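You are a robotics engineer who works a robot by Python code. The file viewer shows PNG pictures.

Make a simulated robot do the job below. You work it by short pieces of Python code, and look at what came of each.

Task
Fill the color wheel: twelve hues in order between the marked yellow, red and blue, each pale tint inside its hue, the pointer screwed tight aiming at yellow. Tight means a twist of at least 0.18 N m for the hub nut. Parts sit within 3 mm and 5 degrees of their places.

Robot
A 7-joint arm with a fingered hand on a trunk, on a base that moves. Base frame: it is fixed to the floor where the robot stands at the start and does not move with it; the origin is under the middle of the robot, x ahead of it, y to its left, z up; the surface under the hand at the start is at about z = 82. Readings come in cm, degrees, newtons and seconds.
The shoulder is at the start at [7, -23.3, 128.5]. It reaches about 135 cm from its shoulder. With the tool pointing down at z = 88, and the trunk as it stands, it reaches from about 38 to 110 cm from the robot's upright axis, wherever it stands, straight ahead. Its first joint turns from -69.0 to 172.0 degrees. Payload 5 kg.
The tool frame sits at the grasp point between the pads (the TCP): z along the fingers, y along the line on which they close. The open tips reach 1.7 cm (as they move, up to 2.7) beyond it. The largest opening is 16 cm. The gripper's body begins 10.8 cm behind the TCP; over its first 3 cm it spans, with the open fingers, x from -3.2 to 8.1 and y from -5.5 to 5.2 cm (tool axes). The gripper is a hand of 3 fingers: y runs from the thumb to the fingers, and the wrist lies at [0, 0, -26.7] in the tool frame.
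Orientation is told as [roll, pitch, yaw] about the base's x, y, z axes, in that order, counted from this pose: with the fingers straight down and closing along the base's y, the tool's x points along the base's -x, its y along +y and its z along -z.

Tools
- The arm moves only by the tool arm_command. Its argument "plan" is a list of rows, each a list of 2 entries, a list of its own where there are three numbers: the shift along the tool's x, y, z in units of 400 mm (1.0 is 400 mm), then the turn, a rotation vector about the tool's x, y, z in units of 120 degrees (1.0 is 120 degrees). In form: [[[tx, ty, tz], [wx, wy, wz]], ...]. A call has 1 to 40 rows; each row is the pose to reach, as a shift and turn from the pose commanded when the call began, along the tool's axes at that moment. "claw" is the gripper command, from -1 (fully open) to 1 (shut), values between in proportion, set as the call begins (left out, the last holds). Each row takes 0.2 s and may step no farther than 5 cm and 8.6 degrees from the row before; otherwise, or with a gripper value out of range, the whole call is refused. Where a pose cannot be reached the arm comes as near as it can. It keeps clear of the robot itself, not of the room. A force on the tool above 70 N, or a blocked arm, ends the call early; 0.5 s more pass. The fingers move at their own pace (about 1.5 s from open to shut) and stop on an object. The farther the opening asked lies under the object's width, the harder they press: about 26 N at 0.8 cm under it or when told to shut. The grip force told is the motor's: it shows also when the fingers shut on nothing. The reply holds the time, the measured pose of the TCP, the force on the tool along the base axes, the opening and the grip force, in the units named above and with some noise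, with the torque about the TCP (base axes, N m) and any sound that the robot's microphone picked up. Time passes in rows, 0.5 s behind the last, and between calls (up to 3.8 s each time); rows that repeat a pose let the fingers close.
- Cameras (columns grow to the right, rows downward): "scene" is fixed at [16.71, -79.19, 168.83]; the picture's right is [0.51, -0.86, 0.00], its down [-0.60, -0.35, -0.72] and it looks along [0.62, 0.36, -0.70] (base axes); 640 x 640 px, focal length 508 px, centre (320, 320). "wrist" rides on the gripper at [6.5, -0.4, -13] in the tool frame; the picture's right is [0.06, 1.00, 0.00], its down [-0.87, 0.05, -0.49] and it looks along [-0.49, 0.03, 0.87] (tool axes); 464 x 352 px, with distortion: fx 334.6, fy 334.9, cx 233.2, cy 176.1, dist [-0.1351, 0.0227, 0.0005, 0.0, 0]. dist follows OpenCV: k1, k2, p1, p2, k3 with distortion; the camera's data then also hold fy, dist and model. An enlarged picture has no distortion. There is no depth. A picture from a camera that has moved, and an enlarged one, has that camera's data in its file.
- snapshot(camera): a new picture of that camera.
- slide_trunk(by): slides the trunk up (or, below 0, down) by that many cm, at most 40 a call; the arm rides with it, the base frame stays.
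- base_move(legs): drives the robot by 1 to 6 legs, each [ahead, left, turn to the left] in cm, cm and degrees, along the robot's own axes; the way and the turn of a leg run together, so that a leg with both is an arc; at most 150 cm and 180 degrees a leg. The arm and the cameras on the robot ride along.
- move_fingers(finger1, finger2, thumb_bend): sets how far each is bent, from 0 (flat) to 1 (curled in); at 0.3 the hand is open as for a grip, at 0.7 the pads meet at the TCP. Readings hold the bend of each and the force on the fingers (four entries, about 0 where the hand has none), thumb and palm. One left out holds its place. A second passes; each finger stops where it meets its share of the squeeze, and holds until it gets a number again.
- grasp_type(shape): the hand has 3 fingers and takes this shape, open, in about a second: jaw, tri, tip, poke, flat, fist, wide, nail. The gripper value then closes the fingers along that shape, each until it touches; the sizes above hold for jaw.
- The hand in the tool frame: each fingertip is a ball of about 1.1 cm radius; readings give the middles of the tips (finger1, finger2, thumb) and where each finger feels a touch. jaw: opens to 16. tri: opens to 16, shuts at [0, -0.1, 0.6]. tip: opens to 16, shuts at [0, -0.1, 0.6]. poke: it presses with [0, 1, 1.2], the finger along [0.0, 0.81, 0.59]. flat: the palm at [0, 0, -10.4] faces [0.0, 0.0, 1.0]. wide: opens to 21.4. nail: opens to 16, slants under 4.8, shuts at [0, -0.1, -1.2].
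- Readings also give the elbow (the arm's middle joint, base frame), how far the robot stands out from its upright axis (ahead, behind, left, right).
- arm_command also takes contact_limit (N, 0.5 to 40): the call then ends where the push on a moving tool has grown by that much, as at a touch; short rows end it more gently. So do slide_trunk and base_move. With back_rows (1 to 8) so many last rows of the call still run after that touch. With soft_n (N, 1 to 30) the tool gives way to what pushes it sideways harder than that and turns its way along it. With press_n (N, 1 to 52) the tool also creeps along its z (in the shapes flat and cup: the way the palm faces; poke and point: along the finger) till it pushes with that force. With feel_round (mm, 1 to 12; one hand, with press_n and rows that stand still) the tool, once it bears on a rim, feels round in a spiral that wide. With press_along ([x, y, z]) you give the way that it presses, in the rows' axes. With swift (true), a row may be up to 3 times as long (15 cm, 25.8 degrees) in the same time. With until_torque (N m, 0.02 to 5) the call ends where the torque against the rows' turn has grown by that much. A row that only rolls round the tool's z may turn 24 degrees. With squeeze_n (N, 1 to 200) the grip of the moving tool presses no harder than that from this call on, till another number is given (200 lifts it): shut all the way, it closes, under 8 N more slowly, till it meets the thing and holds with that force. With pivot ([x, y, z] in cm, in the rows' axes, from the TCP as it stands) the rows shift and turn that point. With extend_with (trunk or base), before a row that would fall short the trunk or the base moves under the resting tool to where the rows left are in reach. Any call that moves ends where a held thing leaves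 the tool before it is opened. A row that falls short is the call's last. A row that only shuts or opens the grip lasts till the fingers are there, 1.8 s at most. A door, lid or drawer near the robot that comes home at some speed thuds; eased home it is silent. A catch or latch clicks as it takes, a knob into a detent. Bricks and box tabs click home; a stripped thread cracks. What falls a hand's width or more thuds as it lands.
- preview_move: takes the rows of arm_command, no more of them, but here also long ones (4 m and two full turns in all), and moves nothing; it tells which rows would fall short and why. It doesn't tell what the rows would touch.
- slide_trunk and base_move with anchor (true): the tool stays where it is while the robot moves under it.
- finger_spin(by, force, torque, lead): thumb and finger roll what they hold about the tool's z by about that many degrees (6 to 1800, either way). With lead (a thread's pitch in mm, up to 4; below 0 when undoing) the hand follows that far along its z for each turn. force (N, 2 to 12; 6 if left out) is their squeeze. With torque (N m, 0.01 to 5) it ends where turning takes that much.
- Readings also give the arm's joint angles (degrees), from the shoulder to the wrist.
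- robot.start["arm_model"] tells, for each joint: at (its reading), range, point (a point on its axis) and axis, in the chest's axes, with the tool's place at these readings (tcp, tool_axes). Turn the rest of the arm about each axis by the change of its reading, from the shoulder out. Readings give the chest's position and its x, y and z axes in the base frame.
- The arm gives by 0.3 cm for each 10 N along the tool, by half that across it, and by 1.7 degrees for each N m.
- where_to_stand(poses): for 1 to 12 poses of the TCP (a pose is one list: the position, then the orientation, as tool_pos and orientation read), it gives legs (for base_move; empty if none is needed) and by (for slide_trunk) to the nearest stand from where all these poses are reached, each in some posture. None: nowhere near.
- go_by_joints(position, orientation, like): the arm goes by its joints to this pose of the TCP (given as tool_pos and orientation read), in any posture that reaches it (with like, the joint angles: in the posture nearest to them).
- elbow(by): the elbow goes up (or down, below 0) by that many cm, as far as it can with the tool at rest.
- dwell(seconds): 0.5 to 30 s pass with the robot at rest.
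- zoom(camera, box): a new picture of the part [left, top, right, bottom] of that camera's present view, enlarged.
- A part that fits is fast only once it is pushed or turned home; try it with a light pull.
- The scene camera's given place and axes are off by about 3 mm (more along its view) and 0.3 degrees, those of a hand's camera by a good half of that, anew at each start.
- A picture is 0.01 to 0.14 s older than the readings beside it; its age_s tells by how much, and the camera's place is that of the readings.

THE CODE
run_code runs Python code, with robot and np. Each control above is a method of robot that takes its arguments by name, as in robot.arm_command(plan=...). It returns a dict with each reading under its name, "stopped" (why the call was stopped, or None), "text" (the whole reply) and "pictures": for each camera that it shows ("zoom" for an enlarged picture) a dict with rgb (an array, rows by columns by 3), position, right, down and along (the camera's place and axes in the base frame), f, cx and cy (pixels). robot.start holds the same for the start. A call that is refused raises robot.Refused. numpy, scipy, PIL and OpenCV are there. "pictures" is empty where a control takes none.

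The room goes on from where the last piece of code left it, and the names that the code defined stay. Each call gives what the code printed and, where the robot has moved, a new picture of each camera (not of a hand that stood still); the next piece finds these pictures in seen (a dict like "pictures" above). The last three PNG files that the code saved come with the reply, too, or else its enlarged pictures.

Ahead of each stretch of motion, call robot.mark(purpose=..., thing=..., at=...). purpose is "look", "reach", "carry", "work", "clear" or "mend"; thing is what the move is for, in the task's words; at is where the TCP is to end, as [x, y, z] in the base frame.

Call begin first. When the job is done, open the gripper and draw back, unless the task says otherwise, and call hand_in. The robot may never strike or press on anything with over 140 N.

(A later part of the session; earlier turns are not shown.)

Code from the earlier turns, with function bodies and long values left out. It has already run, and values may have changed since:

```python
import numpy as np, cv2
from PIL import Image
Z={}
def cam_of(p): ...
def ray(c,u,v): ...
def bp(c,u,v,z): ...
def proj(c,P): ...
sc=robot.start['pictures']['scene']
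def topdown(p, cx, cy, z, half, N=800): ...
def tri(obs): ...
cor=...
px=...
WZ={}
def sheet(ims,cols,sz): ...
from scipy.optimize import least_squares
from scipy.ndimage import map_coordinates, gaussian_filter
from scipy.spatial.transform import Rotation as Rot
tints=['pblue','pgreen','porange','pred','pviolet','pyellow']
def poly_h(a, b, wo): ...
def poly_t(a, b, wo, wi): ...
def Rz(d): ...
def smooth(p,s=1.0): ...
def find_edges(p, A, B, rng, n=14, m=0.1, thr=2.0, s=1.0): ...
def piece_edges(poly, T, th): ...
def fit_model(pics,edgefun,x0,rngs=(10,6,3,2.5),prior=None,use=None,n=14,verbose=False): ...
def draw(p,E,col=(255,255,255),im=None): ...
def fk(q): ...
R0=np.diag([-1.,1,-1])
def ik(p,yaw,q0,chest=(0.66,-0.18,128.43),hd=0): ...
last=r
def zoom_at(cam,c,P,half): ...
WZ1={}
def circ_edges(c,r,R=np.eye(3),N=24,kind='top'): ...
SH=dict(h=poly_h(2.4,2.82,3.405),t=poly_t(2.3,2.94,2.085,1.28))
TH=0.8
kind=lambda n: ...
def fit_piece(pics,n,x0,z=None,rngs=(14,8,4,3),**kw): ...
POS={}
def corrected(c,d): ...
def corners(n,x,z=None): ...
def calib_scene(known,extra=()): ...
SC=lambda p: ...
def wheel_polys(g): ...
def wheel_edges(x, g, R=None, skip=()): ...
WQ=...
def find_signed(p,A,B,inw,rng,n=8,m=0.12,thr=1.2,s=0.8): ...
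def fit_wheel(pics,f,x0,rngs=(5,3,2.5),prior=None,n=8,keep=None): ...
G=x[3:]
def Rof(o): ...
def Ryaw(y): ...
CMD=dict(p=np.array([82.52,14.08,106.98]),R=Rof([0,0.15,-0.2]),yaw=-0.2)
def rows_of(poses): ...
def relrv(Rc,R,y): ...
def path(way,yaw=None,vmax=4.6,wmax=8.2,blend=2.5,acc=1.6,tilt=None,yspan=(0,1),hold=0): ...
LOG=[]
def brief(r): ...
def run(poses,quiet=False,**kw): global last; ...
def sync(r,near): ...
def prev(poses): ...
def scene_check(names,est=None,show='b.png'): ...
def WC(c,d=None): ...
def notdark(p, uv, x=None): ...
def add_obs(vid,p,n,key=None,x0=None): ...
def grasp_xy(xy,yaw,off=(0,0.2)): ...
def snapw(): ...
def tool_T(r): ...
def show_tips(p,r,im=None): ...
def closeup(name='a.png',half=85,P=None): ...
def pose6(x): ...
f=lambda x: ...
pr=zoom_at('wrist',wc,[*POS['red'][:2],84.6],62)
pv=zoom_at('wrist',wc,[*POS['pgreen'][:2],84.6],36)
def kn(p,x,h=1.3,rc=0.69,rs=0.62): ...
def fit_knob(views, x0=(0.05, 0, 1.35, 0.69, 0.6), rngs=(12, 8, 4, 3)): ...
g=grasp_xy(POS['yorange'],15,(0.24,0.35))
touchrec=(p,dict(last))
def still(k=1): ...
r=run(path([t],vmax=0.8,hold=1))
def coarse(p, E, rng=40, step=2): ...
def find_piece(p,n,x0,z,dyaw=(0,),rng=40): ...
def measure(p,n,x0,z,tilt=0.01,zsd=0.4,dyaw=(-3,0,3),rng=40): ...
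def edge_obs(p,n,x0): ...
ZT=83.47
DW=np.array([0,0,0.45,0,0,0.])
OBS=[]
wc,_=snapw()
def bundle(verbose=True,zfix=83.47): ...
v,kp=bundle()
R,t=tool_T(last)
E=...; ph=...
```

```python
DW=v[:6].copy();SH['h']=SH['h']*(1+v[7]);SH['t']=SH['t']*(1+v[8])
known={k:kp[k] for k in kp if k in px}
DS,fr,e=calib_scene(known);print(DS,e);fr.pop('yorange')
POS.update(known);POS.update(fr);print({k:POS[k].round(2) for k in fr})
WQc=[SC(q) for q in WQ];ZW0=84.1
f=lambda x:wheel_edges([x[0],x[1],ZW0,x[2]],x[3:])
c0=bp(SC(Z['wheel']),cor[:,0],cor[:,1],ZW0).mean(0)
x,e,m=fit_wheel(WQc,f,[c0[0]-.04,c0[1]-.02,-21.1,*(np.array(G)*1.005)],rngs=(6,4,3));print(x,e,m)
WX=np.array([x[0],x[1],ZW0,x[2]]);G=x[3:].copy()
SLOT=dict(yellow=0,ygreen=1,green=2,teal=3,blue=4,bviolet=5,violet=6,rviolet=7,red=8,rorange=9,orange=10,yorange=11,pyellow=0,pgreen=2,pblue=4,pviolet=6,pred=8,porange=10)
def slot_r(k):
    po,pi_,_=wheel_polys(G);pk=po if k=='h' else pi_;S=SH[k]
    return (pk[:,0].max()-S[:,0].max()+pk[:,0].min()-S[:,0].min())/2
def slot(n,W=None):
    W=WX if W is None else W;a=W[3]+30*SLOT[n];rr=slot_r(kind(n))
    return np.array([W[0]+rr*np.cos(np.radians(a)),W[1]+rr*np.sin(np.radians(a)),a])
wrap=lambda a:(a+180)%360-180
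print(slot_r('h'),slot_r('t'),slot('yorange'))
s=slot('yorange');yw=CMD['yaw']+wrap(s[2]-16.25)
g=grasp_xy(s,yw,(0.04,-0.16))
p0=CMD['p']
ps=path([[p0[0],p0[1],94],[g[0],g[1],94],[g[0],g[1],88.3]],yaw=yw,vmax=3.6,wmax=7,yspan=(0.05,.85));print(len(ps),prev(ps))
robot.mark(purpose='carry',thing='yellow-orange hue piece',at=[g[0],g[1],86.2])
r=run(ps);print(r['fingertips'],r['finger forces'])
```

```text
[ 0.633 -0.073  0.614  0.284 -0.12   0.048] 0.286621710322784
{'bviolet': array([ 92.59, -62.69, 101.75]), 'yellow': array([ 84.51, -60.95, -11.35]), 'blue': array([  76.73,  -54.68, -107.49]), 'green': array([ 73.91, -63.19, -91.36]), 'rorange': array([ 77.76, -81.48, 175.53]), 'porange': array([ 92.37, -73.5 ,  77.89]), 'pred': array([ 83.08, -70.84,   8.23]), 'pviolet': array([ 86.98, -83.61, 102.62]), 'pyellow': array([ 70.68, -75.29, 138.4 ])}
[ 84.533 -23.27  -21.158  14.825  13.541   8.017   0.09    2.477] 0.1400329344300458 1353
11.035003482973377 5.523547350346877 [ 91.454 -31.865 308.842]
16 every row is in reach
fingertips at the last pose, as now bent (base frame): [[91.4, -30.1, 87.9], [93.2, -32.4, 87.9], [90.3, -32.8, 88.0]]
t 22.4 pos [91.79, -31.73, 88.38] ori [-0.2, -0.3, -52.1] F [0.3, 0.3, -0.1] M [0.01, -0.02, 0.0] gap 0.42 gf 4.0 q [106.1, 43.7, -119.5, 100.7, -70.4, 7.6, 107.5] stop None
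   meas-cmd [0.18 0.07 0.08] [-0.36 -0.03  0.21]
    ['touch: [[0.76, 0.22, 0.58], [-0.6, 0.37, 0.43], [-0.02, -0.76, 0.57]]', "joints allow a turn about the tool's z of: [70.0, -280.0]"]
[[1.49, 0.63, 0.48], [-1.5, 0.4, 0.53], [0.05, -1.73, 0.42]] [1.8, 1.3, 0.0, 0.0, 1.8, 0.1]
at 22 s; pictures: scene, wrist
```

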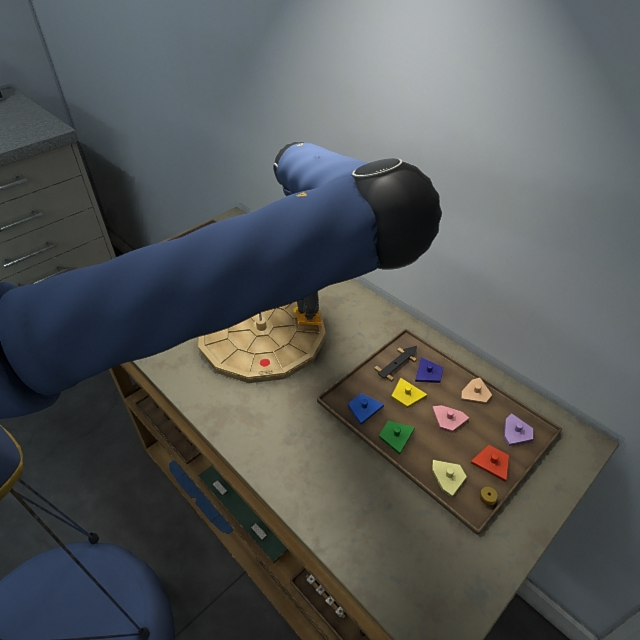

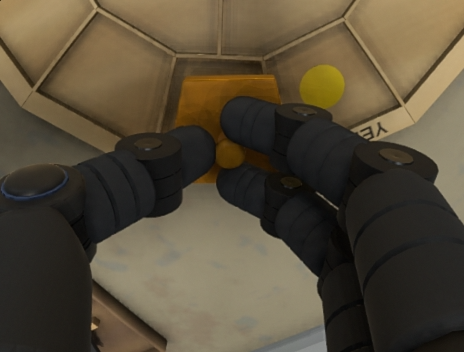

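```python
def wzoom(box): return WC(robot.zoom(camera='wrist',box=box)['pictures']['zoom'])
def keep_fun(Ehand):
    def keep(p,uv):
        ok=notdark(p,uv)
        if Ehand is not None:
            pts=np.array([proj(p,e[0]) for e in Ehand]).astype(np.float32);hull=cv2.convexHull(pts)
            ok&=np.array([cv2.pointPolygonTest(hull,(float(a),float(b)),True)<-4 for a,b in uv])
        return ok
    return keep
PLACED=set()
def skipset(): return {(kind(n),SLOT[n] if kind(n)=='h' else SLOT[n]//2) for n in PLACED}
def wheel_coarse(p,W,keep,rng=14):
    im=smooth(p,1.0).mean(-1);gy,gx=np.gradient(im);U=[];N=[]
    for ei,(A,B,_,_) in enumerate(wheel_edges(W,G)):
        if min((A-p['position'])@p['along'],(B-p['position'])@p['along'])<5: continue
        t=np.linspace(.1,.9,8)[:,None];P=A+(B-A)*t;uv=proj(p,P);inw=np.cross([0,0,1.],B-A)*(-1 if ei<12 else 1)
        d=uv[-1]-uv[0];d/=np.linalg.norm(d);nr=np.array([-d[1],d[0]]);nr*=np.sign((proj(p,P[4]+.01*inw)-uv[4])@nr)
        U.append(uv);N.append(np.tile(nr,(8,1)))
    U=np.vstack(U);N=np.vstack(N);H,Wd=im.shape;k=(U[:,0]>rng)&(U[:,0]<Wd-rng)&(U[:,1]>rng)&(U[:,1]<H-rng);U=U[k];N=N[k];k=keep(p,U);U=U[k];N=N[k]
    o=np.arange(-rng,rng+1);u=(U[None,None,:,0]+o[None,:,None]+0*o[:,None,None]).astype(int);v=(U[None,None,:,1]+o[:,None,None]+0*o[None,:,None]).astype(int)
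    s=np.clip(-(gx[v,u]*N[:,0]+gy[v,u]*N[:,1]),-3,3).sum(-1);i,j=np.unravel_index(s.argmax(),s.shape);c=U.mean(0)
    return (bp(p,c[0]+o[j],c[1]+o[i],W[2])-bp(p,c[0],c[1],W[2]))[:2],s.max()/len(U)
def wheel_view(Ehand,W0=None,zsd=0.3,tsd=0.15,show='a.png'):
    W0=np.array(WX if W0 is None else W0,float);keep=keep_fun(Ehand)
    full=wzoom([60,0,404,261])
    d,s=wheel_coarse(full,W0,keep);W1=W0+[d[0],d[1],0,0]
    pics=[wzoom(b) for b in ([0,0,232,176],[116,0,348,176],[232,0,464,176],[116,176,348,352])]
    c0=CMD['p'].copy();c0[2]=W0[2]
    def f(x):
        R=Rot.from_rotvec(np.radians([x[4],x[5],0])).as_matrix()
        c=c0+[0,0,x[2]-W0[2]];return wheel_edges([*(c+R@(np.array(x[:3])-c)),x[3]],G,R)
    pr=lambda x:np.array([(x[2]-W0[2])/zsd,x[4]/tsd,x[5]/tsd])
    x,e,m=fit_wheel([full],f,[*W1,0,0],rngs=(4,2.5),prior=pr,keep=keep,n=6)
    x,e,m=fit_wheel(pics,f,x,rngs=(3,2.5),prior=pr,keep=keep,n=8)
    if show:
        ims=[]
        for p in pics:
            im=p['rgb'].copy()
            for q,ei,M,w in fit_wheel.obs:
                if q is p:
                    for a in M: cv2.circle(im,(int(a[1]),int(a[2])),2,(0,255,0),-1)
            draw(p,[e_ for e_ in f(x) if min((e_[0]-p['position'])@p['along'],(e_[1]-p['position'])@p['along'])>5],(255,0,0),im)
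            if Ehand is not None: draw(p,Ehand,im=im)
            ims.append(im)
        Image.fromarray(sheet(ims,2,(696,528))).save(show)
    return x,e,m,s
def hand_view(n,rel,tilt=3):
    t=CMD['p']+CMD['R']@[rel[0],rel[1],rel[2]]
    wc,_=snapw();ph=WC(zoom_at('wrist',wc,t,78))
    x,e,m,E=measure(ph,n,[t[0],t[1],CMD['yaw']+rel[3]],t[2],tilt=tilt,zsd=0.2)
    return x,e,m,E,ph
xh,e,m,Eh,ph=hand_view('yorange',[0.04,-0.16,1.8,1.2]);print('hand',xh,e,m,CMD['R'].T@(xh[[0,1,3]]-CMD['p']),xh[2]-CMD['yaw'])
xw,e,m,s=wheel_view(Eh);print('wheel',xw,e,m,s)
sl=slot('yorange',xw);print('delta',sl[:2]-xh[:2],wrap(sl[2]-xh[2]),'bottom above rim',xh[3]-TH-xw[2])
Image.fromarray(cv2.resize(draw(ph,Eh),None,fx=2,fy=2)).save('b.png')
ps_=SC(zoom_at('scene',SC(cam_of(sc)),xh[[0,1,3]],36));xs,e,m,E=measure(ps_,'yorange',xh[:3],xh[3],tilt=3,zsd=.1);print('scene',xs,e,m)
Image.fromarray(draw(ps_,E)).save('c.png')
```

```text
hand [ 90.881 -31.352 -51.286  86.761   4.669   3.455] 0.17743625077835423 56 [ 0.796 -0.3    1.539] 1.021847223612184
wheel [ 84.711 -23.364  84.14  -21.33   -1.573   0.   ] 0.09465604538078093 82 1.3256906592581066
delta [ 0.725 -0.628] -0.04448483336295794 bottom above rim 1.8205616886356637
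scene [ 92.019 -31.869 -46.802  86.658   2.6    -3.895] 0.14424081618609258 89
at 22 s; pictures: a.png, b.png, c.png
```

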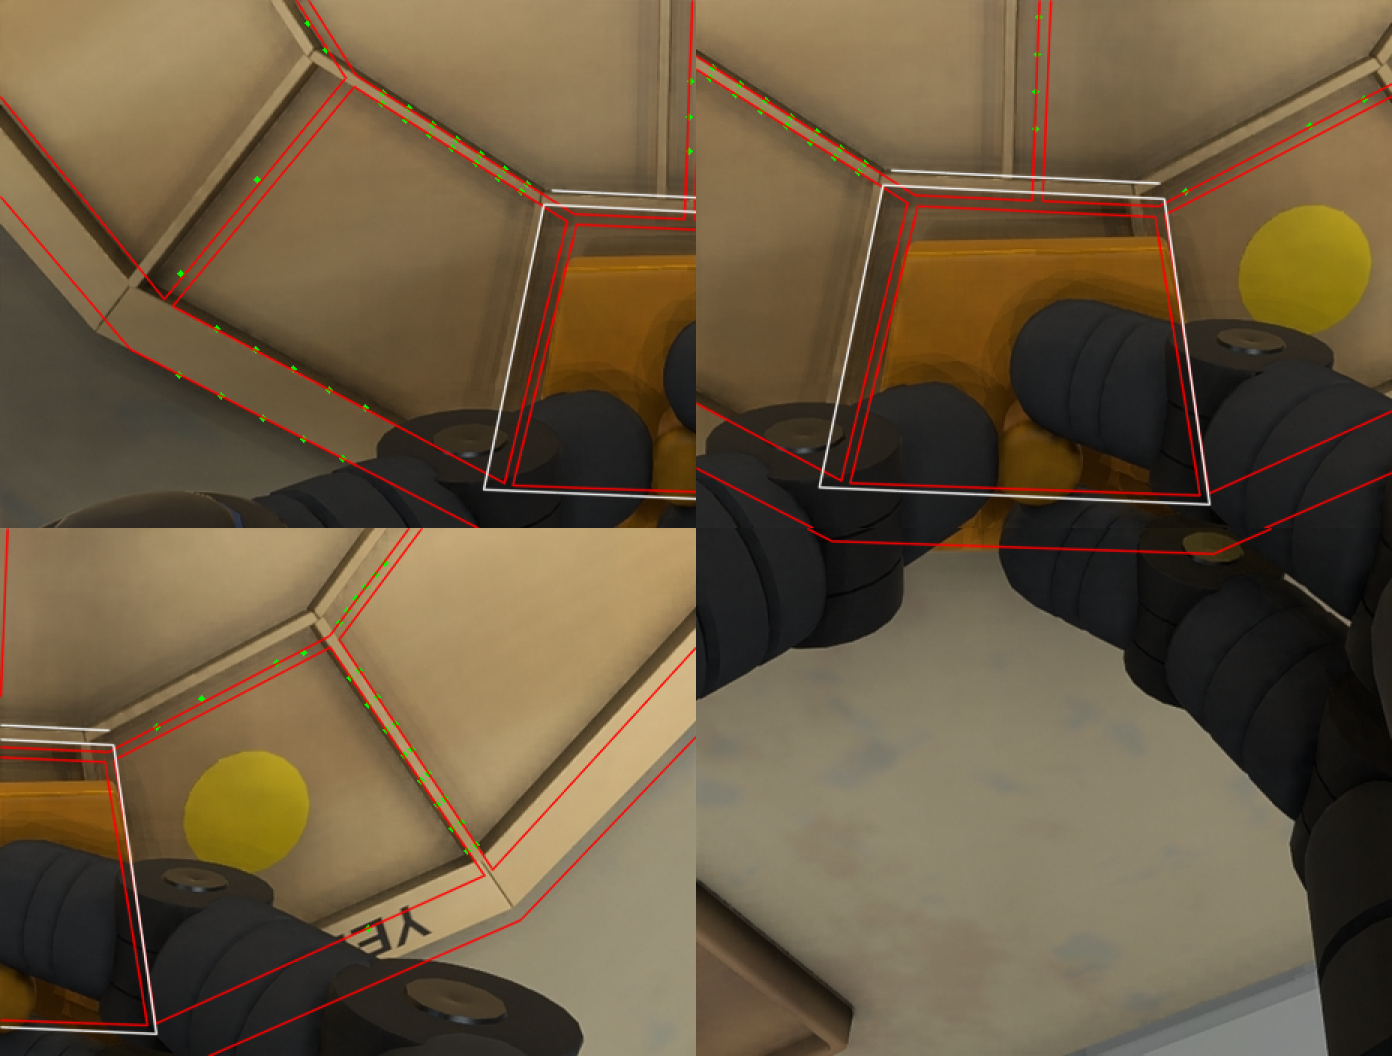

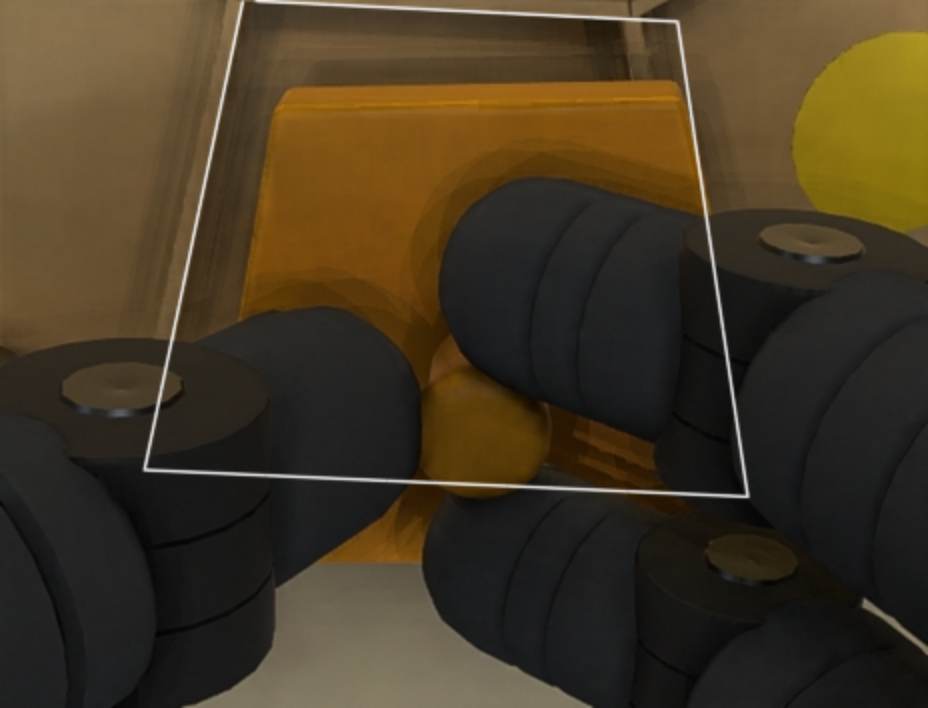

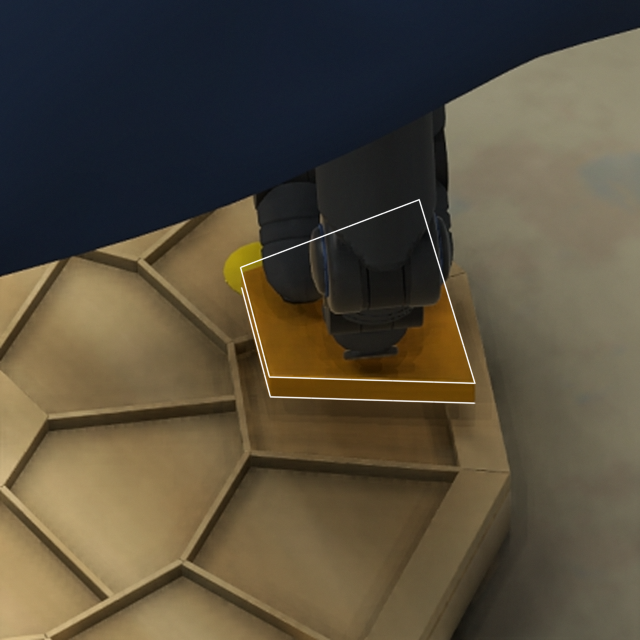

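```python
scc=SC(cam_of(sc));G0=G.copy();WX0=WX.copy()
def wheel_at(z):
    k=(scc['position'][2]-z)/(scc['position'][2]-WX0[2]);c=scc['position']+k*(WX0[:3]-scc['position'])
    return np.array([*c,WX0[3]]),G0*k
def chroma(p):
    if '_c' not in p:
        a=np.log(cv2.GaussianBlur(p['rgb'].astype(np.float32),(0,0),0.9)+12.)
        p['_c']=a-a.mean(-1,keepdims=True)
    return p['_c']
def hullmask(p,E,grow=0):
    pts=np.array([proj(p,e[0]) for e in E]);m=np.zeros(p['rgb'].shape[:2],np.uint8)
    cv2.fillConvexPoly(m,cv2.convexHull(np.round(pts-.5).astype(np.int32)),1)
    if grow>0: m=cv2.dilate(m,cv2.getStructuringElement(cv2.MORPH_ELLIPSE,(2*grow+1,)*2))
    if grow<0: m=cv2.erode(m,cv2.getStructuringElement(cv2.MORPH_ELLIPSE,(-2*grow+1,)*2))
    return m>0
def pieceness(p,E):
    C=chroma(p);notdark(p,np.zeros((1,2)));ok=p['_dark']==0
    sz=np.sqrt(hullmask(p,E).sum());ins=hullmask(p,E,-int(sz*.1))&ok
    c=np.median(C[ins],0);d=np.linalg.norm(C-c,axis=-1)
    ring=hullmask(p,E,int(sz*.25))&~hullmask(p,E,int(sz*.12))&ok
    db=np.percentile(d[ring],30) if ring.sum()>50 else .5
    return np.clip(1.25-d/db*1.25,0,1.)
def sil_edges(p,E):
    out=[]
    for i in range(0,len(E),2):
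        A,B,_,nr=E[i];v=p['position']-A;c=nr@v/np.linalg.norm(v)
        out.append((i+1 if c>0 else i,c))
    return out
def find_sil(p,Mp,A,B,nr3,rng,n=24,m=.08):
    t=np.linspace(m,1-m,n)[:,None];P=A+(B-A)*t;uv=proj(p,P);d=uv[-1]-uv[0];d/=np.linalg.norm(d);nr=np.array([-d[1],d[0]])
    nr*=np.sign((proj(p,P[0]+.01*nr3)-uv[0])@nr);o=np.arange(-rng-2,rng+2.01,.25);prof=0
    for sh in(-2,0,2):
        S=uv[:,None]+o[None,:,None]*nr+sh*d;prof=prof+map_coordinates(Mp,[S[...,1]-.5,S[...,0]-.5],order=1,mode='nearest')/3
    g=prof[:,:-12]-prof[:,12:];oo=o[6:-6];out=[];H,Wd=Mp.shape
    for i in range(n):
        k=np.argmax(g[i]*np.exp(-.5*(oo/(rng*1.5))**2))
        while 0<k<len(oo)-1 and max(g[i,k-1],g[i,k+1])>g[i,k]: k+=1 if g[i,k+1]>g[i,k-1] else -1
        q=uv[i]+oo[k]*nr
        if k<1 or k>len(oo)-2 or g[i,k]<.3 or not(4<q[0]<Wd-4 and 4<q[1]<H-4): continue
        out.append((t[i,0],*q,*nr))
    M=np.array(out).reshape(-1,5)
    return M[notdark(p,M[:,1:3])] if len(M) else M
def measure(p,n,x0,z,tilt=0.01,zsd=0.4,rngs=(28,16,8),t0=(0,0),extra=None):
    f=lambda x:piece_edges(SH[kind(n)],pose6(x),TH)
    x=np.array([*x0[:3],z,*t0],float);Mp=pieceness(p,f(x))
    for it,rng in enumerate(list(rngs)+[4,3,2.5]):
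        fine=it>=len(rngs)+1;E=f(x);obs=[]
        if it==2: Mp=pieceness(p,E)
        for ei,c in sil_edges(p,E):
            A,B,_,nr=E[ei];M=find_sil(p,Mp,A,B,nr,max(rng,4))
            if fine and len(M):   # sharpen on the full-colour gradient at the same samples
                M2=find_edges(p,A,B,rng,n=24,m=.08,thr=1.5);M=M2[np.isin(M2[:,0],M[:,0])]
            if len(M): obs.append((ei,M,1. if c<=0 else .6))
            if fine and c>0.2:
                A,B,_,nr=E[ei-1];M=find_edges(p,A,B,rng,n=24,m=.08,thr=1.5)
                if len(M): M=M[notdark(p,M[:,1:3])]
                if len(M): obs.append((ei-1,M,.4))
        ts=tilt if it>=1 else min(tilt,.5)
        def res(x):
            E=f(x);r=[w*((proj(p,E[ei][0]+(E[ei][1]-E[ei][0])*M[:,:1])-M[:,1:3])*M[:,3:5]).sum(1) for ei,M,w in obs]
            return np.concatenate(r+[np.zeros(0)])
        def tot(x):
            r=res(x);s=max(.6,rng/5);r=np.sign(r)*s*np.sqrt(np.log1p((r/s)**2))
            return np.r_[r,np.array([(x[3]-z)/zsd,(x[4]-t0[0])/ts,(x[5]-t0[1])/ts])*max(1.2,rng/3),(x[:3]-np.array(x0[:3]))*[.2,.2,.02]]
        x=least_squares(tot,x).x
    r=res(x);measure.obs=obs
    return x,(np.median(abs(r)) if len(r) else 9),len(r),f(x)
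def dots(p,E,obs):
    im=draw(p,E)
    for ei,M,w in obs:
        for a in M: cv2.circle(im,(int(a[1]),int(a[2])),1,(0,255,0),-1)
    return im
xh,e,m,Eh,ph=hand_view('yorange',[0.04,-0.16,1.8,1.2]);print('hand',xh,e,m,CMD['R'].T@(xh[[0,1,3]]-CMD['p']),xh[2]-CMD['yaw'])
Image.fromarray(cv2.resize(dots(ph,Eh,measure.obs),None,fx=2,fy=2)).save('b.png')
xs,e,m,E=measure(ps_,'yorange',xh[:3],xh[3],tilt=4,zsd=.1);print('scene',xs,e,m)
Image.fromarray(dots(ps_,E,measure.obs)).save('c.png')
full=wzoom([60,0,404,261]);keep=keep_fun(Eh)
for z in np.arange(83.8,85.3,.15):
    W,G=wheel_at(z);print(round(z,2),W,*wheel_coarse(full,W,keep,rng=20))
G=G0.copy()
```

```text
hand [ 91.771 -31.836 -47.322  86.636   0.964   1.007] 0.14653997854069356 67 [-0.131  0.109  1.664] 4.985922124612017
scene [ 92.    -31.867 -46.424  86.653   2.613  -3.069] 0.17663043208476253 85
83.8 [ 84.769 -23.073  83.8   -21.158] [-0.65 -0.47] 1.4212318189106643
83.95 [ 84.651 -23.171  83.95  -21.158] [-0.521 -0.307] 1.425915506074233
84.1 [ 84.533 -23.27   84.1   -21.158] [-0.431 -0.227] 1.5115198943264496
84.25 [ 84.415 -23.368  84.25  -21.158] [-0.334 -0.093] 1.8266915743519017
84.4 [ 84.297 -23.467  84.4   -21.158] [-0.238  0.039] 2.608724979316032
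84.55 [ 84.179 -23.565  84.55  -21.158] [-0.145  0.168] 2.8085495674838796
84.7 [ 84.061 -23.664  84.7   -21.158] [-0.006  0.239] 2.7761359119046656
84.85 [ 83.943 -23.762  84.85  -21.158] [0.108 0.336] 2.578908078413983
85.0 [ 83.825 -23.86   85.    -21.158] [0.196 0.46 ] 2.0842835179605856
85.15 [ 83.707 -23.959  85.15  -21.158] [0.337 0.63 ] 1.8999141750782877
at 22 s; pictures: b.png, c.png
```

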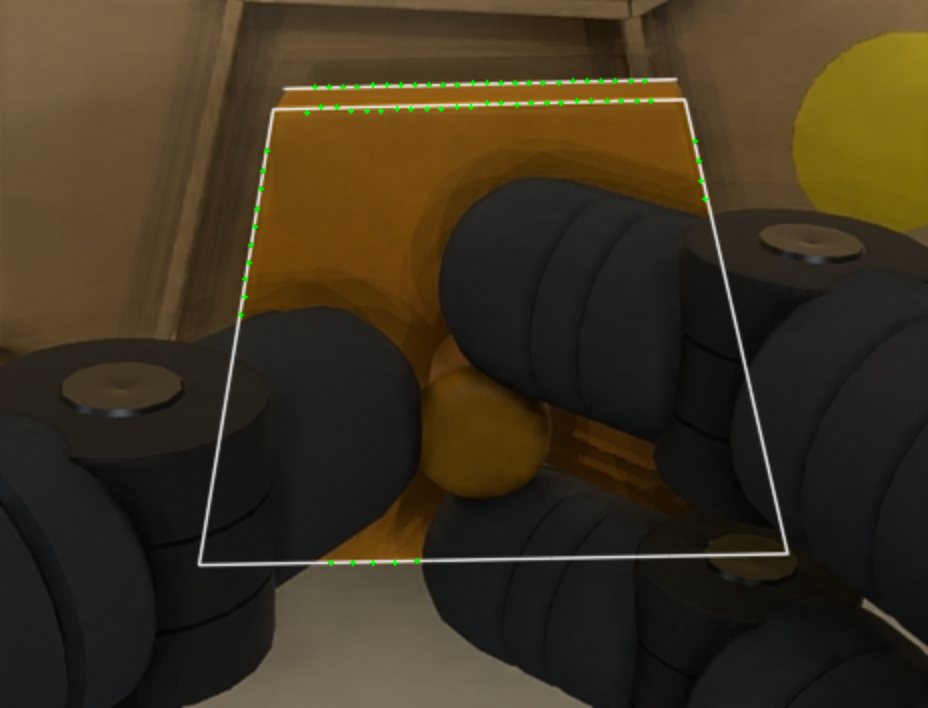

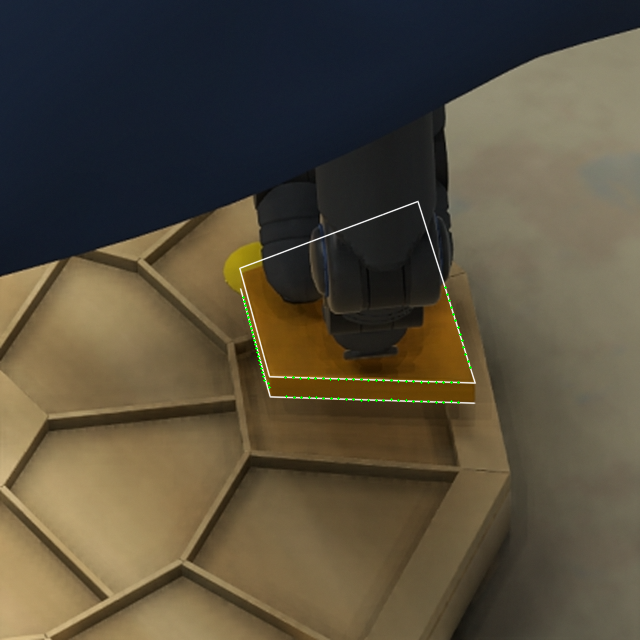

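```python
WX,G=wheel_at(84.62)
xw,e,m,s=wheel_view(Eh,WX+[-0.08,0.2,0,0]);print('wheel',xw,e,m,s,G)
sl=slot('yorange',xw);print('delta',sl[:2]-xh[:2],wrap(sl[2]-xh[2]),'bottom above rim',xh[3]-TH-xw[2])
def scene_on_wheel(p,xw):
    # shift the scene camera so that it sees the wheel where the wrist camera does
    Ws,_=wheel_at(xw[2]);q=dict(p);q['position']=p['position']+(np.array(xw[:3])-Ws[:3]);return q
q=scene_on_wheel(ps_,xw)
f=lambda x:piece_edges(SH['h'],pose6(x),TH)
measure(ph,'yorange',xh[:3],xh[3],tilt=3,zsd=.2);o1=measure.obs
measure(q,'yorange',xh[:3],xh[3],tilt=3,zsd=.2);o2=measure.obs
def res(x):
    E=f(x);return np.concatenate([w*((proj(p,E[ei][0]+(E[ei][1]-E[ei][0])*M[:,:1])-M[:,1:3])*M[:,3:5]).sum(1) for p,o in((ph,o1),(q,o2)) for ei,M,w in o])
s_=least_squares(res,xh,loss='cauchy',f_scale=.7);print('joint',s_.x,np.median(abs(s_.fun)))
```

```text
wheel [ 84.075 -23.419  84.517 -21.252   0.038   0.032] 0.13285356934864767 227 2.6853782287326435 [14.735 13.458  7.968  0.09   2.462]
delta [-0.831 -0.138] -3.929890018857691 bottom above rim 1.3185405727244444
joint [ 91.768 -31.809 -46.391  86.755   2.92   -2.307] 0.220663263451535
at 22 s; pictures: a.png
```

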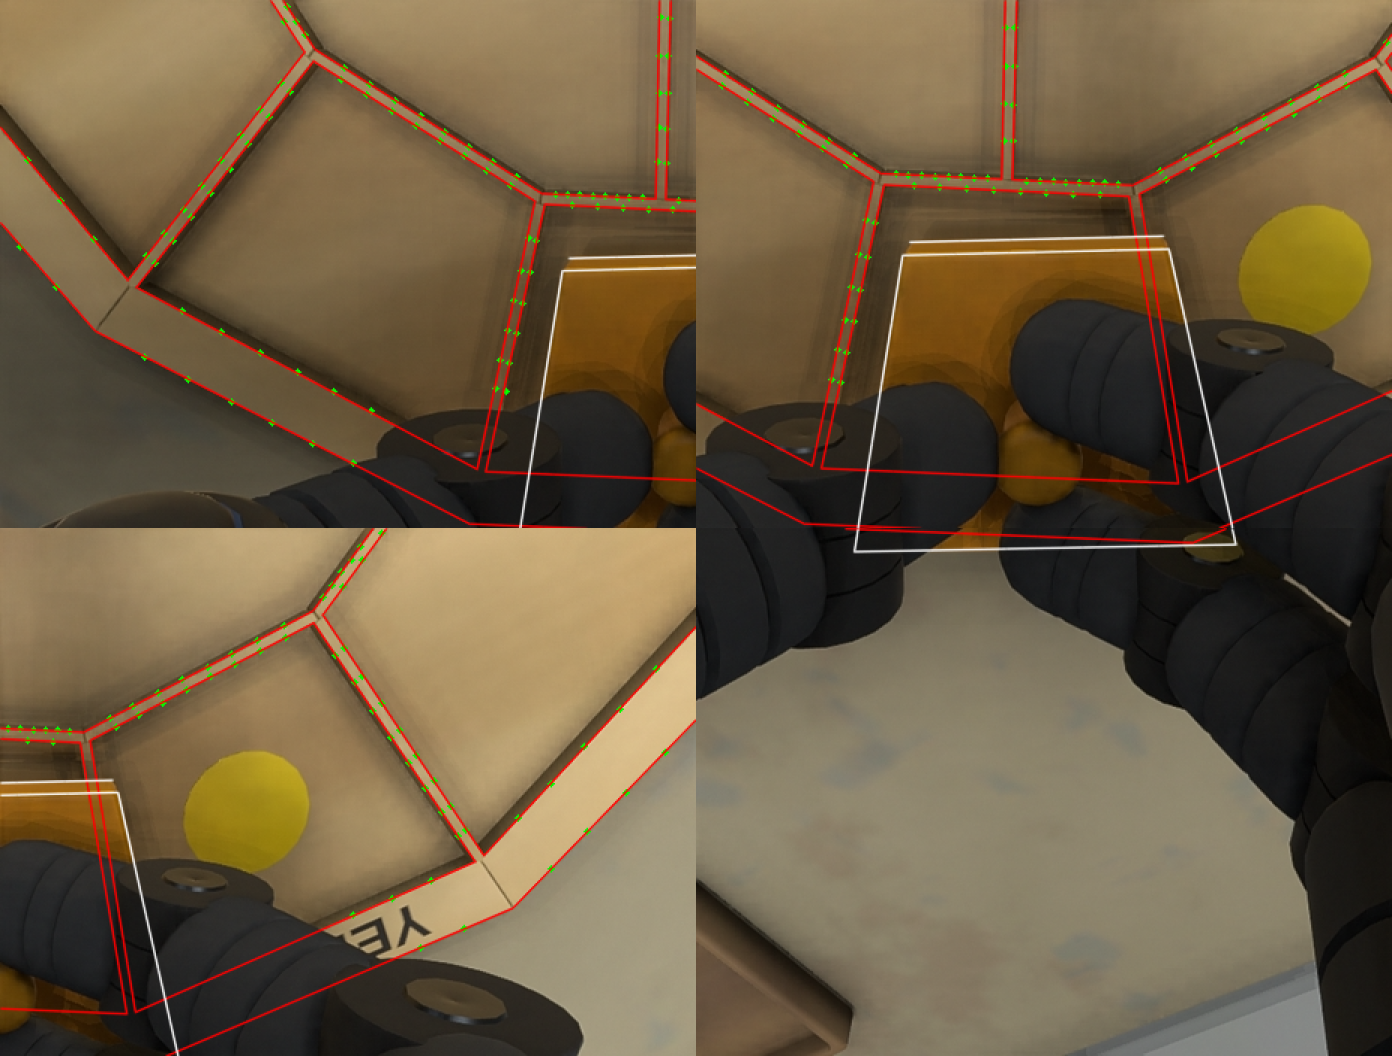

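```python
_,G=wheel_at(84.52);WX=np.array([84.08,-23.42,84.52,-21.2])
PAIRS=[(robot.start,robot.start['pictures']['wrist']),(touchrec[1],touchrec[0]),(LOG[0][1],OBS[0][1])][:2]+[(LOG[-1][1],seen['wrist'])]
def axes(c): return np.stack([c['right'],c['down'],c['along']],1)
ms=[]
for r_,c in PAIRS:
    R,t=tool_T(r_);ms.append((R.T@axes(c),R.T@(c['position']-t)));print(ms[-1][1],Rot.from_matrix(ms[-1][0]).as_euler('xyz',degrees=True))
MR=Rot.from_matrix([m[0] for m in ms]).mean().as_matrix();MP=np.array([6.5,-0.4,-13.])
def tool_from_cam(c):
    # c: picture after WC; returns tool pose as the camera's data give it
    Rd=Rot.from_rotvec(np.radians(DW[3:])).as_matrix();M=axes(c)@Rd.T;pos=c['position']-M@DW[:3]
    R=M@MR.T;return R,pos-R@MP
R,t=tool_from_cam(ph);print(t,CMD['p'],np.degrees(Rot.from_matrix(R@CMD['R'].T).as_rotvec()))
def capdraw(p,x,im,col):
    Rp,tp=pose6(x);a=np.linspace(0,2*np.pi,40)
    for h,rr in((1.52,.69),):
        for q in proj(p,np.c_[rr*np.cos(a),rr*np.sin(a),h+0*a]@Rp.T+tp)*2-.5: cv2.circle(im,(int(round(q[0])),int(round(q[1]))),1,col,-1)
im=cv2.resize(np.clip(ph['rgb']*1.8,0,255).astype(np.uint8),None,fx=2,fy=2,interpolation=cv2.INTER_CUBIC)
capdraw(ph,xh,im,(255,255,255));capdraw(ph,s_.x,im,(0,255,0))
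pt=WC(touchrec[0]);xt,e,m,E=measure(pt,'yorange',[88.5,8.45,14.3],ZT);print(xt,e,m)
im2=cv2.resize(np.clip(pt['rgb']*1.8,0,255).astype(np.uint8),None,fx=2,fy=2,interpolation=cv2.INTER_CUBIC);capdraw(pt,xt,im2,(255,255,255))
Image.fromarray(cv2.resize(np.hstack([im[280:560,340:640],im2[300:580,330:630]]),None,fx=2.4,fy=2.4,interpolation=cv2.INTER_CUBIC)).save('a.png')
for x in (xh,s_.x): print(R.T@(x[[0,1,3]]-t), np.degrees(Rot.from_matrix(R.T@pose6(x)[0]@R0).as_rotvec()))
Rt,tt=tool_from_cam(pt);print('touch',Rt.T@(xt[[0,1,3]]-tt),tt)
```

```text
[  6.425  -0.454 -12.957] [-29.69    0.077  86.307]
[  6.238  -0.425 -13.112] [-29.404  -0.038  86.393]
[  6.361  -0.376 -13.052] [-29.323   0.016  86.553]
[ 91.86  -31.811  88.416] [ 91.605 -31.799  88.3  ] [-0.249  0.075  0.072]
[88.552  8.471 14.211 83.562  0.     0.   ] 0.13978837505875075 78
[ 0.039 -0.079  1.78 ] [-0.071  1.529 -4.917]
[ 0.062 -0.066  1.661] [-3.873  0.851 -5.84 ]
touch [-0.045  0.255  1.752] [88.578  8.209 85.313]
at 22 s; pictures: a.png
```

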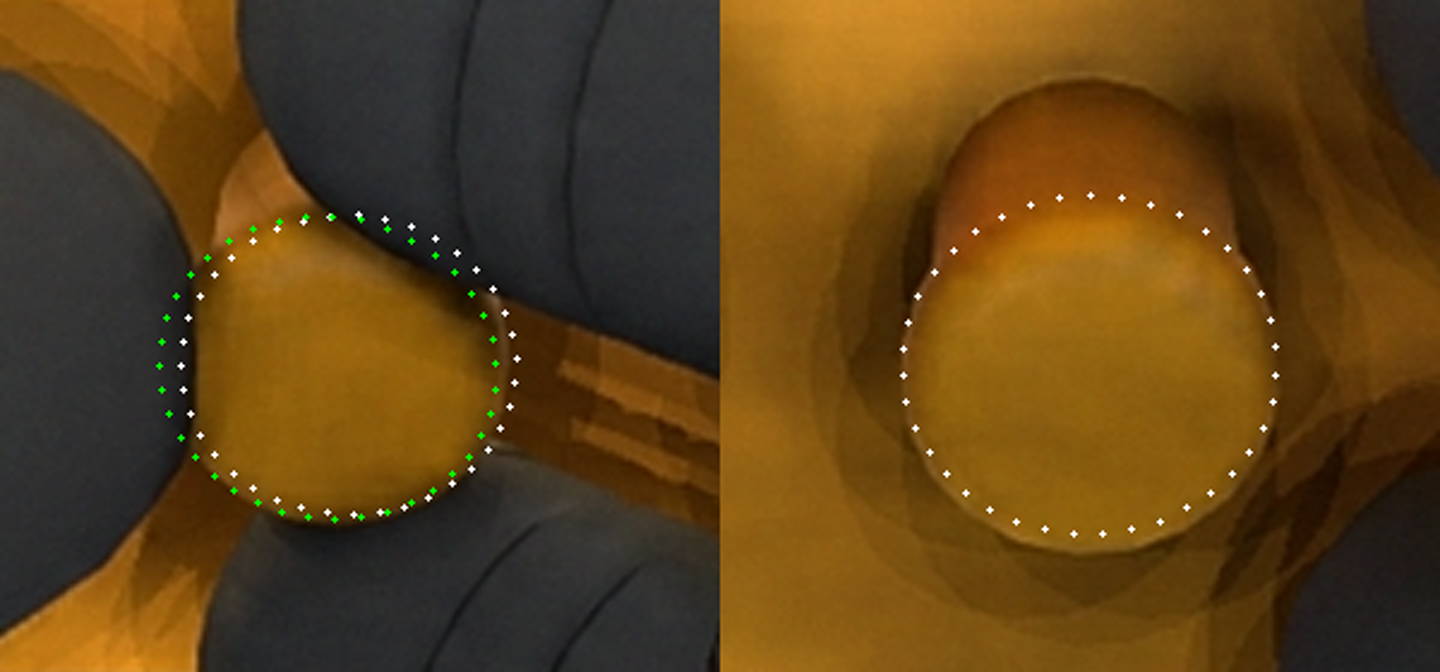

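```python
CAP=[1.68,0.69]
def cap_segs(x,Rt,cap=None):
    h,rr=CAP if cap is None else cap
    Rp,tp=pose6(x);a=np.radians(np.linspace(-60,88,19));d=-np.cos(a)[:,None]*Rt[:,0]+np.sin(a)[:,None]*Rt[:,1]
    d-=np.outer(d@Rp[:,2],Rp[:,2]);d/=np.linalg.norm(d,axis=1)[:,None];P=tp+h*Rp[:,2]+rr*d
    return [(P[i],P[i+1]) for i in range(18)]
def cap_obs(p,x,Rt,rng,cap=None): return [(i,M) for i,(A,B) in enumerate(cap_segs(x,Rt,cap)) for M in [find_edges(p,A,B,rng,n=1,m=.5,thr=1.2)] if len(M)]
def cap_res(p,x,Rt,ob,cap=None):
    S=cap_segs(x,Rt,cap);return np.array([(proj(p,(S[i][0]+S[i][1])/2)-M[0,1:3])@M[0,3:5] for i,M in ob])
for rng in (4,2.5):
    ob=cap_obs(pt,xt,Rt,rng);s_c=least_squares(lambda c:cap_res(pt,xt,Rt,ob,c),CAP,loss='cauchy',f_scale=.5);CAP=list(s_c.x)
print(CAP,np.median(abs(s_c.fun)))
def hand_view(n,rel,tilt=3,show=None):
    wc,_=snapw();R,t0=tool_from_cam(WC(wc));t=t0+R@np.array(rel[:3])
    ph=WC(zoom_at('wrist',wc,t,80))
    x,e,m,E=measure(ph,n,[t[0],t[1],CMD['yaw']+rel[3]],t[2],tilt=tilt,zsd=0.15);o1=measure.obs
    f=lambda x:piece_edges(SH[kind(n)],pose6(x),TH);z=t[2]
    for rng in (5,2.5):
        ob=cap_obs(ph,x,R,rng)
        def res(x):
            E=f(x);r=np.concatenate([w*((proj(ph,E[ei][0]+(E[ei][1]-E[ei][0])*M[:,:1])-M[:,1:3])*M[:,3:5]).sum(1) for ei,M,w in o1]+[0.8*cap_res(ph,x,R,ob)])
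            r=np.sign(r)*.7*np.sqrt(np.log1p((r/.7)**2));return np.r_[r,np.array([(x[3]-z)/.15,x[4]/tilt,x[5]/tilt])*1.0]
        s=least_squares(res,x);x=s.x
    relp=np.r_[R.T@(x[[0,1,3]]-t0),wrap(x[2]-CMD['yaw'])]
    if show:
        im=dots(ph,f(x),o1+[(0,M,1) for i,M in ob]);Image.fromarray(cv2.resize(im,None,fx=2,fy=2)).save(show)
    return dict(x=x,e=np.median(abs(s.fun)),m=len(s.fun),E=f(x),p=ph,rel=relp,R=R,t=t0,n=n)
H=hand_view('yorange',[0.04,-0.08,1.8,5]);print(H['x'],H['e'],H['m'],H['rel'])
def target_cmd(H,xw,above,ktilt=1.0):
    # commanded pose that puts the held piece level over its pocket, its underside 'above' the rim
    x=H['x'];sl=slot(H['n'],xw);Tl=Rot.from_rotvec(np.radians([x[4],x[5],0])*ktilt).as_matrix();dy=wrap(sl[2]-x[2])
    dR=Rz(dy)@Tl.T;Rp,tp=pose6(x);b=tp-Rp[:,2]*TH;bt=np.array([sl[0],sl[1],xw[2]+above])
    tn=bt+dR@(H['t']-b)
    Rn=dR@CMD['R'];yn=CMD['yaw']+dy
    return CMD['p']+(tn-H['t']),yn,np.degrees(Rot.from_matrix(Rn@Ryaw(yn).T).as_rotvec())
pn,yn,tl=target_cmd(H,xw,0.35);print(pn-CMD['p'],yn-CMD['yaw'],tl)
r=run(path([pn],yaw=yn,tilt=tl,vmax=.6,wmax=2.5,hold=1));print(r['fingertips'],r['finger forces'])
H=hand_view('yorange',H['rel'],show='b.png');print(H['x'],H['e'],H['m'],H['rel'])
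xw,e,m,s=wheel_view(H['E']);print('wheel',xw,e,m,s)
pn,yn,tl=target_cmd(H,xw,0.35);print(pn-CMD['p'],yn-CMD['yaw'],tl,H['t']-CMD['p'])
```

```text
[np.float64(1.684942447174611), np.float64(0.6819152462219673)] 0.07841548102040341
[ 91.764 -31.853 -47.37   86.595   0.788  -0.505] 0.15096545487464488 87 [ 0.03  -0.095  1.822  4.937]
[-0.795 -0.114 -0.929] -3.8814450454704 [-0.752  0.557  0.   ]
t 24.2 pos [90.91, -31.78, 87.37] ori [-0.9, -0.4, -56.2] F [-0.3, 0.7, 0.3] M [-0.01, -0.01, -0.02] gap 0.32 gf 4.0 q [105.8, 43.7, -120.1, 101.5, -70.1, 7.0, 112.2] stop None
   meas-cmd [ 0.1   0.13 -0.  ] [-0.08 -0.03 -0.01]
    ['touch: [[0.74, 0.24, 0.48], [-0.56, 0.32, 0.43], [0.01, -0.67, 0.49]]', "joints allow a turn about the tool's z of: [60.0, -290.0]"]
[[1.49, 0.63, 0.48], [-1.5, 0.4, 0.53], [0.05, -1.73, 0.42]] [1.8, 1.3, 0.0, 0.1, 1.7, 0.0]
[ 90.789 -31.827 -51.023  85.622   1.802  -2.269] 0.21997132822344748 88 [ 0.05  -0.03   1.817  5.166]
wheel [ 83.913 -23.41   84.4   -21.175   0.017   0.125] 0.18931388337916805 206 2.6653431878094325
[ 0.08  -0.083 -0.077] -0.15231526013701568 [-2.546  2.832  0.006] [0.048 0.09  0.068]
at 24 s; pictures: scene, wrist, b.png, a.png
```

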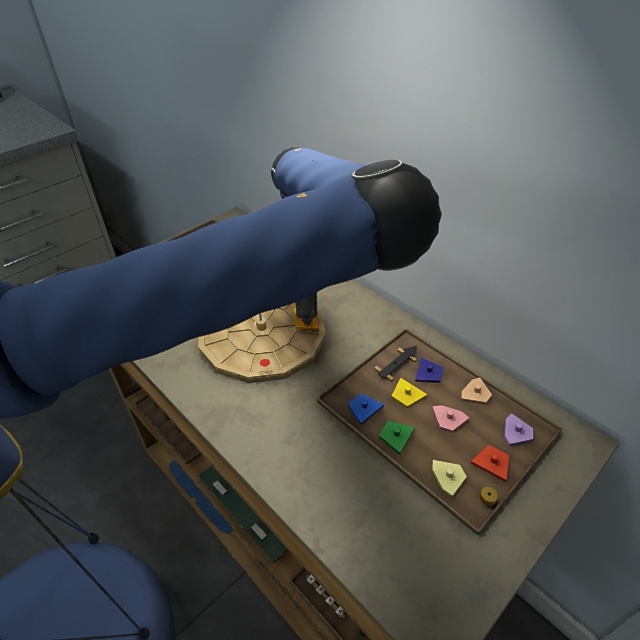

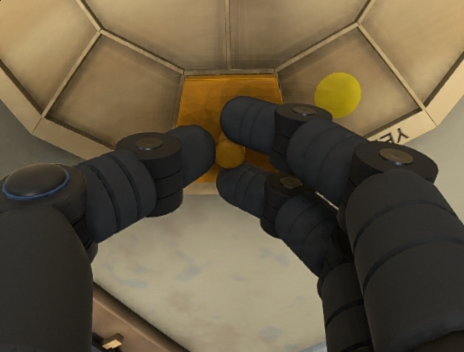

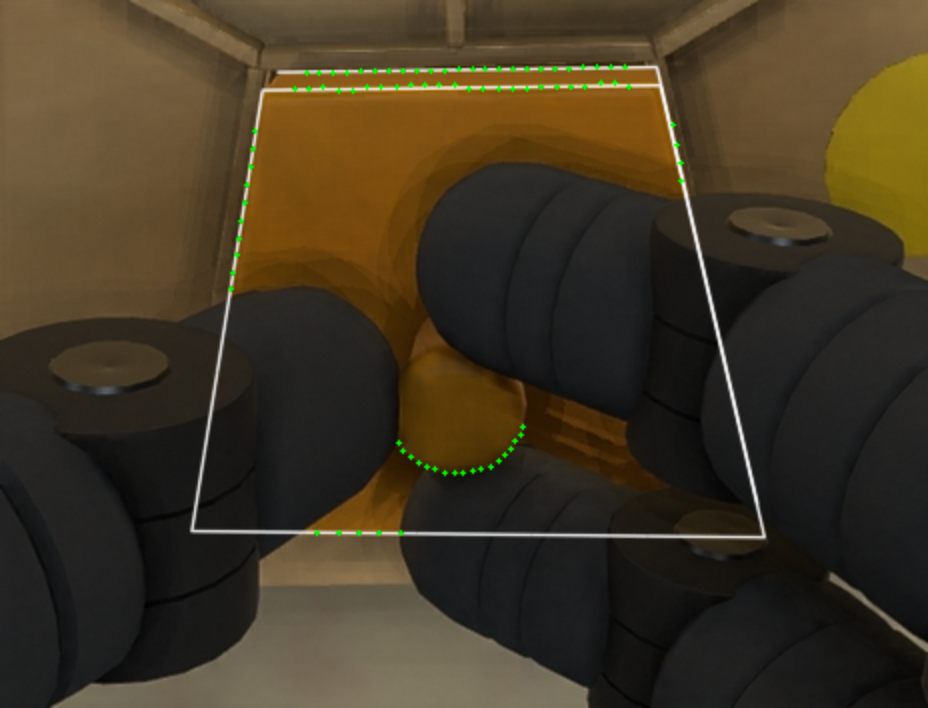

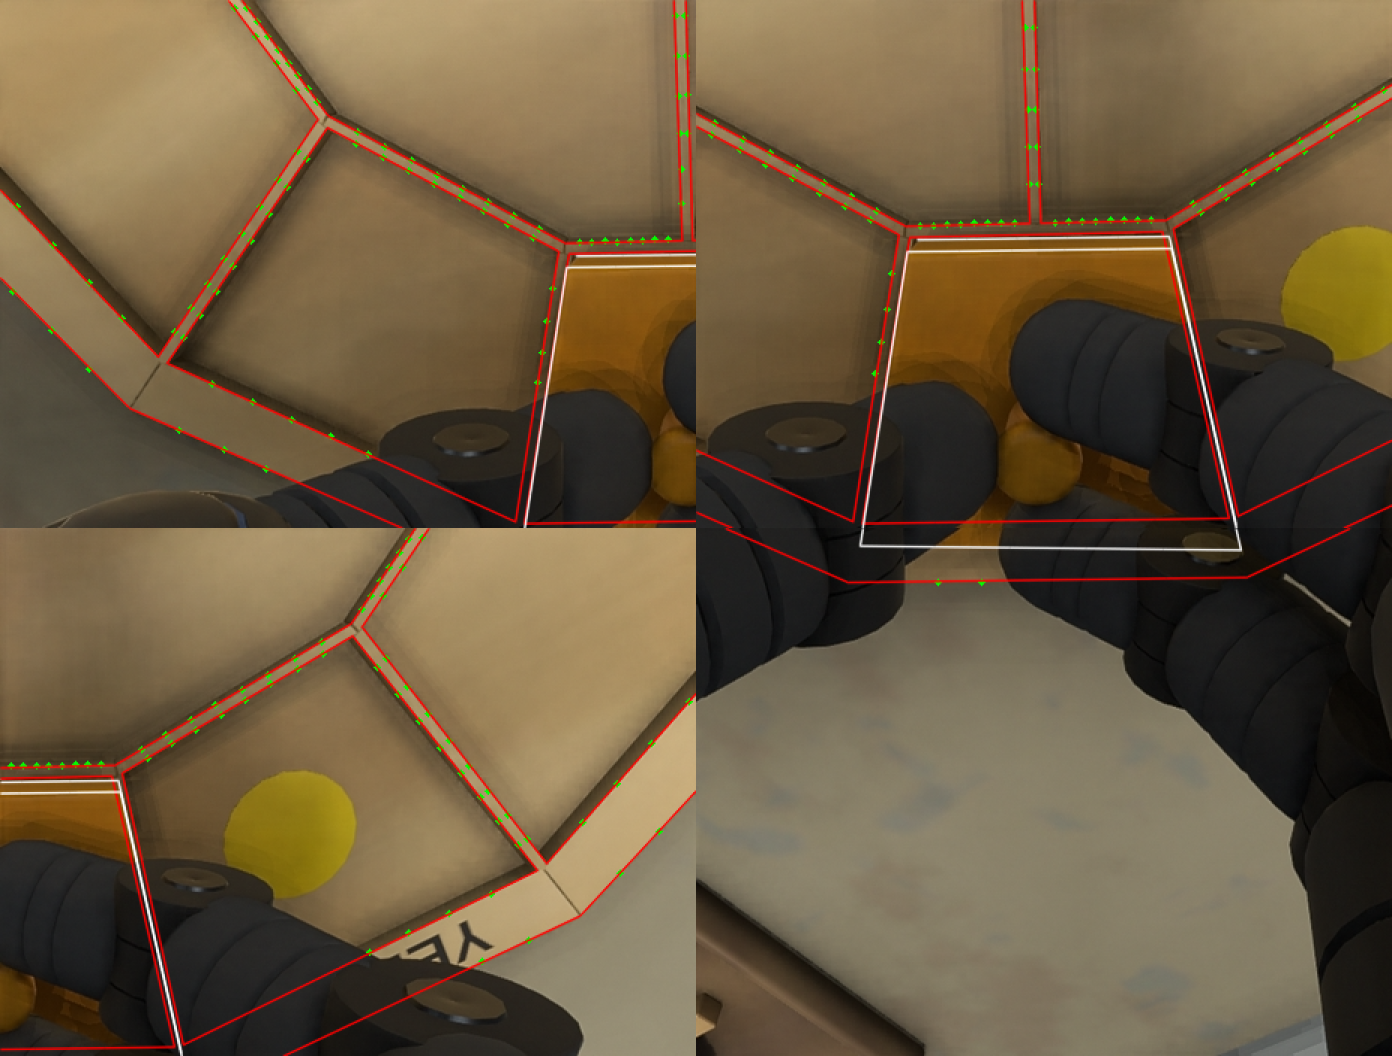

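```python
pn,yn,tl=target_cmd(H,xw,0.2,ktilt=0.8)
ps=path([pn,pn+[0,0,-0.9]],yaw=yn,tilt=tl,vmax=.22,wmax=2.5,blend=.05,acc=.6)
# tilt and yaw are done in the first two rows
Rn=ps[-1][1];ps=[(p_,Rn if i>=1 else Rot.from_matrix([CMD['R'],Rn]).mean().as_matrix(),yn) for i,(p_,R_,y_) in enumerate(ps)]
print(len(ps),pn,tl)
c_before=ps[-1][0].copy()
r=run(ps,contact_limit=2.5);print(r['fingertips'],r['finger forces'])
if r['stopped']:
    CMD.update(p=np.array([c_before[0],c_before[1],r['tool_pos'][2]]),R=Rn,yaw=yn)
H=hand_view('yorange',H['rel'],show='b.png');print(H['x'],H['e'],H['m'],H['rel'])
xw,e,m,s=wheel_view(H['E'],show=None);print('wheel',xw,e,m,s)
sl=slot('yorange',xw);print('off',H['x'][:2]-sl[:2],wrap(H['x'][2]-sl[2]),'top above rim',H['x'][3]-xw[2])
Image.fromarray(zoom_at('scene',scc,H['x'][[0,1,3]],30)['rgb']).save('a.png')
```

```text
6 [ 90.87  -32.011  87.145] [-2.187  2.378  0.005]
t 26.2 pos [90.89, -31.91, 86.49] ori [-3.0, -0.4, -56.3] F [0.9, -0.1, 1.7] M [0.04, -0.01, 0.01] gap 0.24 gf 4.8 q [105.0, 42.1, -120.4, 99.8, -71.4, 7.9, 111.9] stop stopped in row 6: the force on the tool changed by as much as was asked; the commanded pose now lies on the row's line, as far along as the tool got
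   meas-cmd [0. 0. 0.] [0. 0. 0.]
    ['touch: [[1.02, 0.17, 0.77], [-0.71, 0.21, 0.6], [-0.06, -0.64, 0.57]]', "joints allow a turn about the tool's z of: [60.0, -290.0]", "stopped in row 6: the force on the tool changed by as much as was asked; the commanded pose now lies on the row's line, as far along as the tool got"]
[[1.52, 0.57, 0.58], [-1.54, 0.51, 0.56], [0.05, -1.73, 0.42]] [2.8, 2.2, 0.0, 0.0, 2.5, 0.1]
[ 90.929 -31.992 -50.963  84.733  -0.658   0.888] 0.28868585647070855 86 [-0.039 -0.068  1.894  5.378]
wheel [ 84.056 -23.355  84.505 -21.179   0.003   0.072] 0.1957510788571961 193 2.628465591293203
off [-0.012 -0.081] 0.21564281229416338 top above rim 0.22817325356277252
at 26 s; pictures: scene, wrist, b.png, a.png
```

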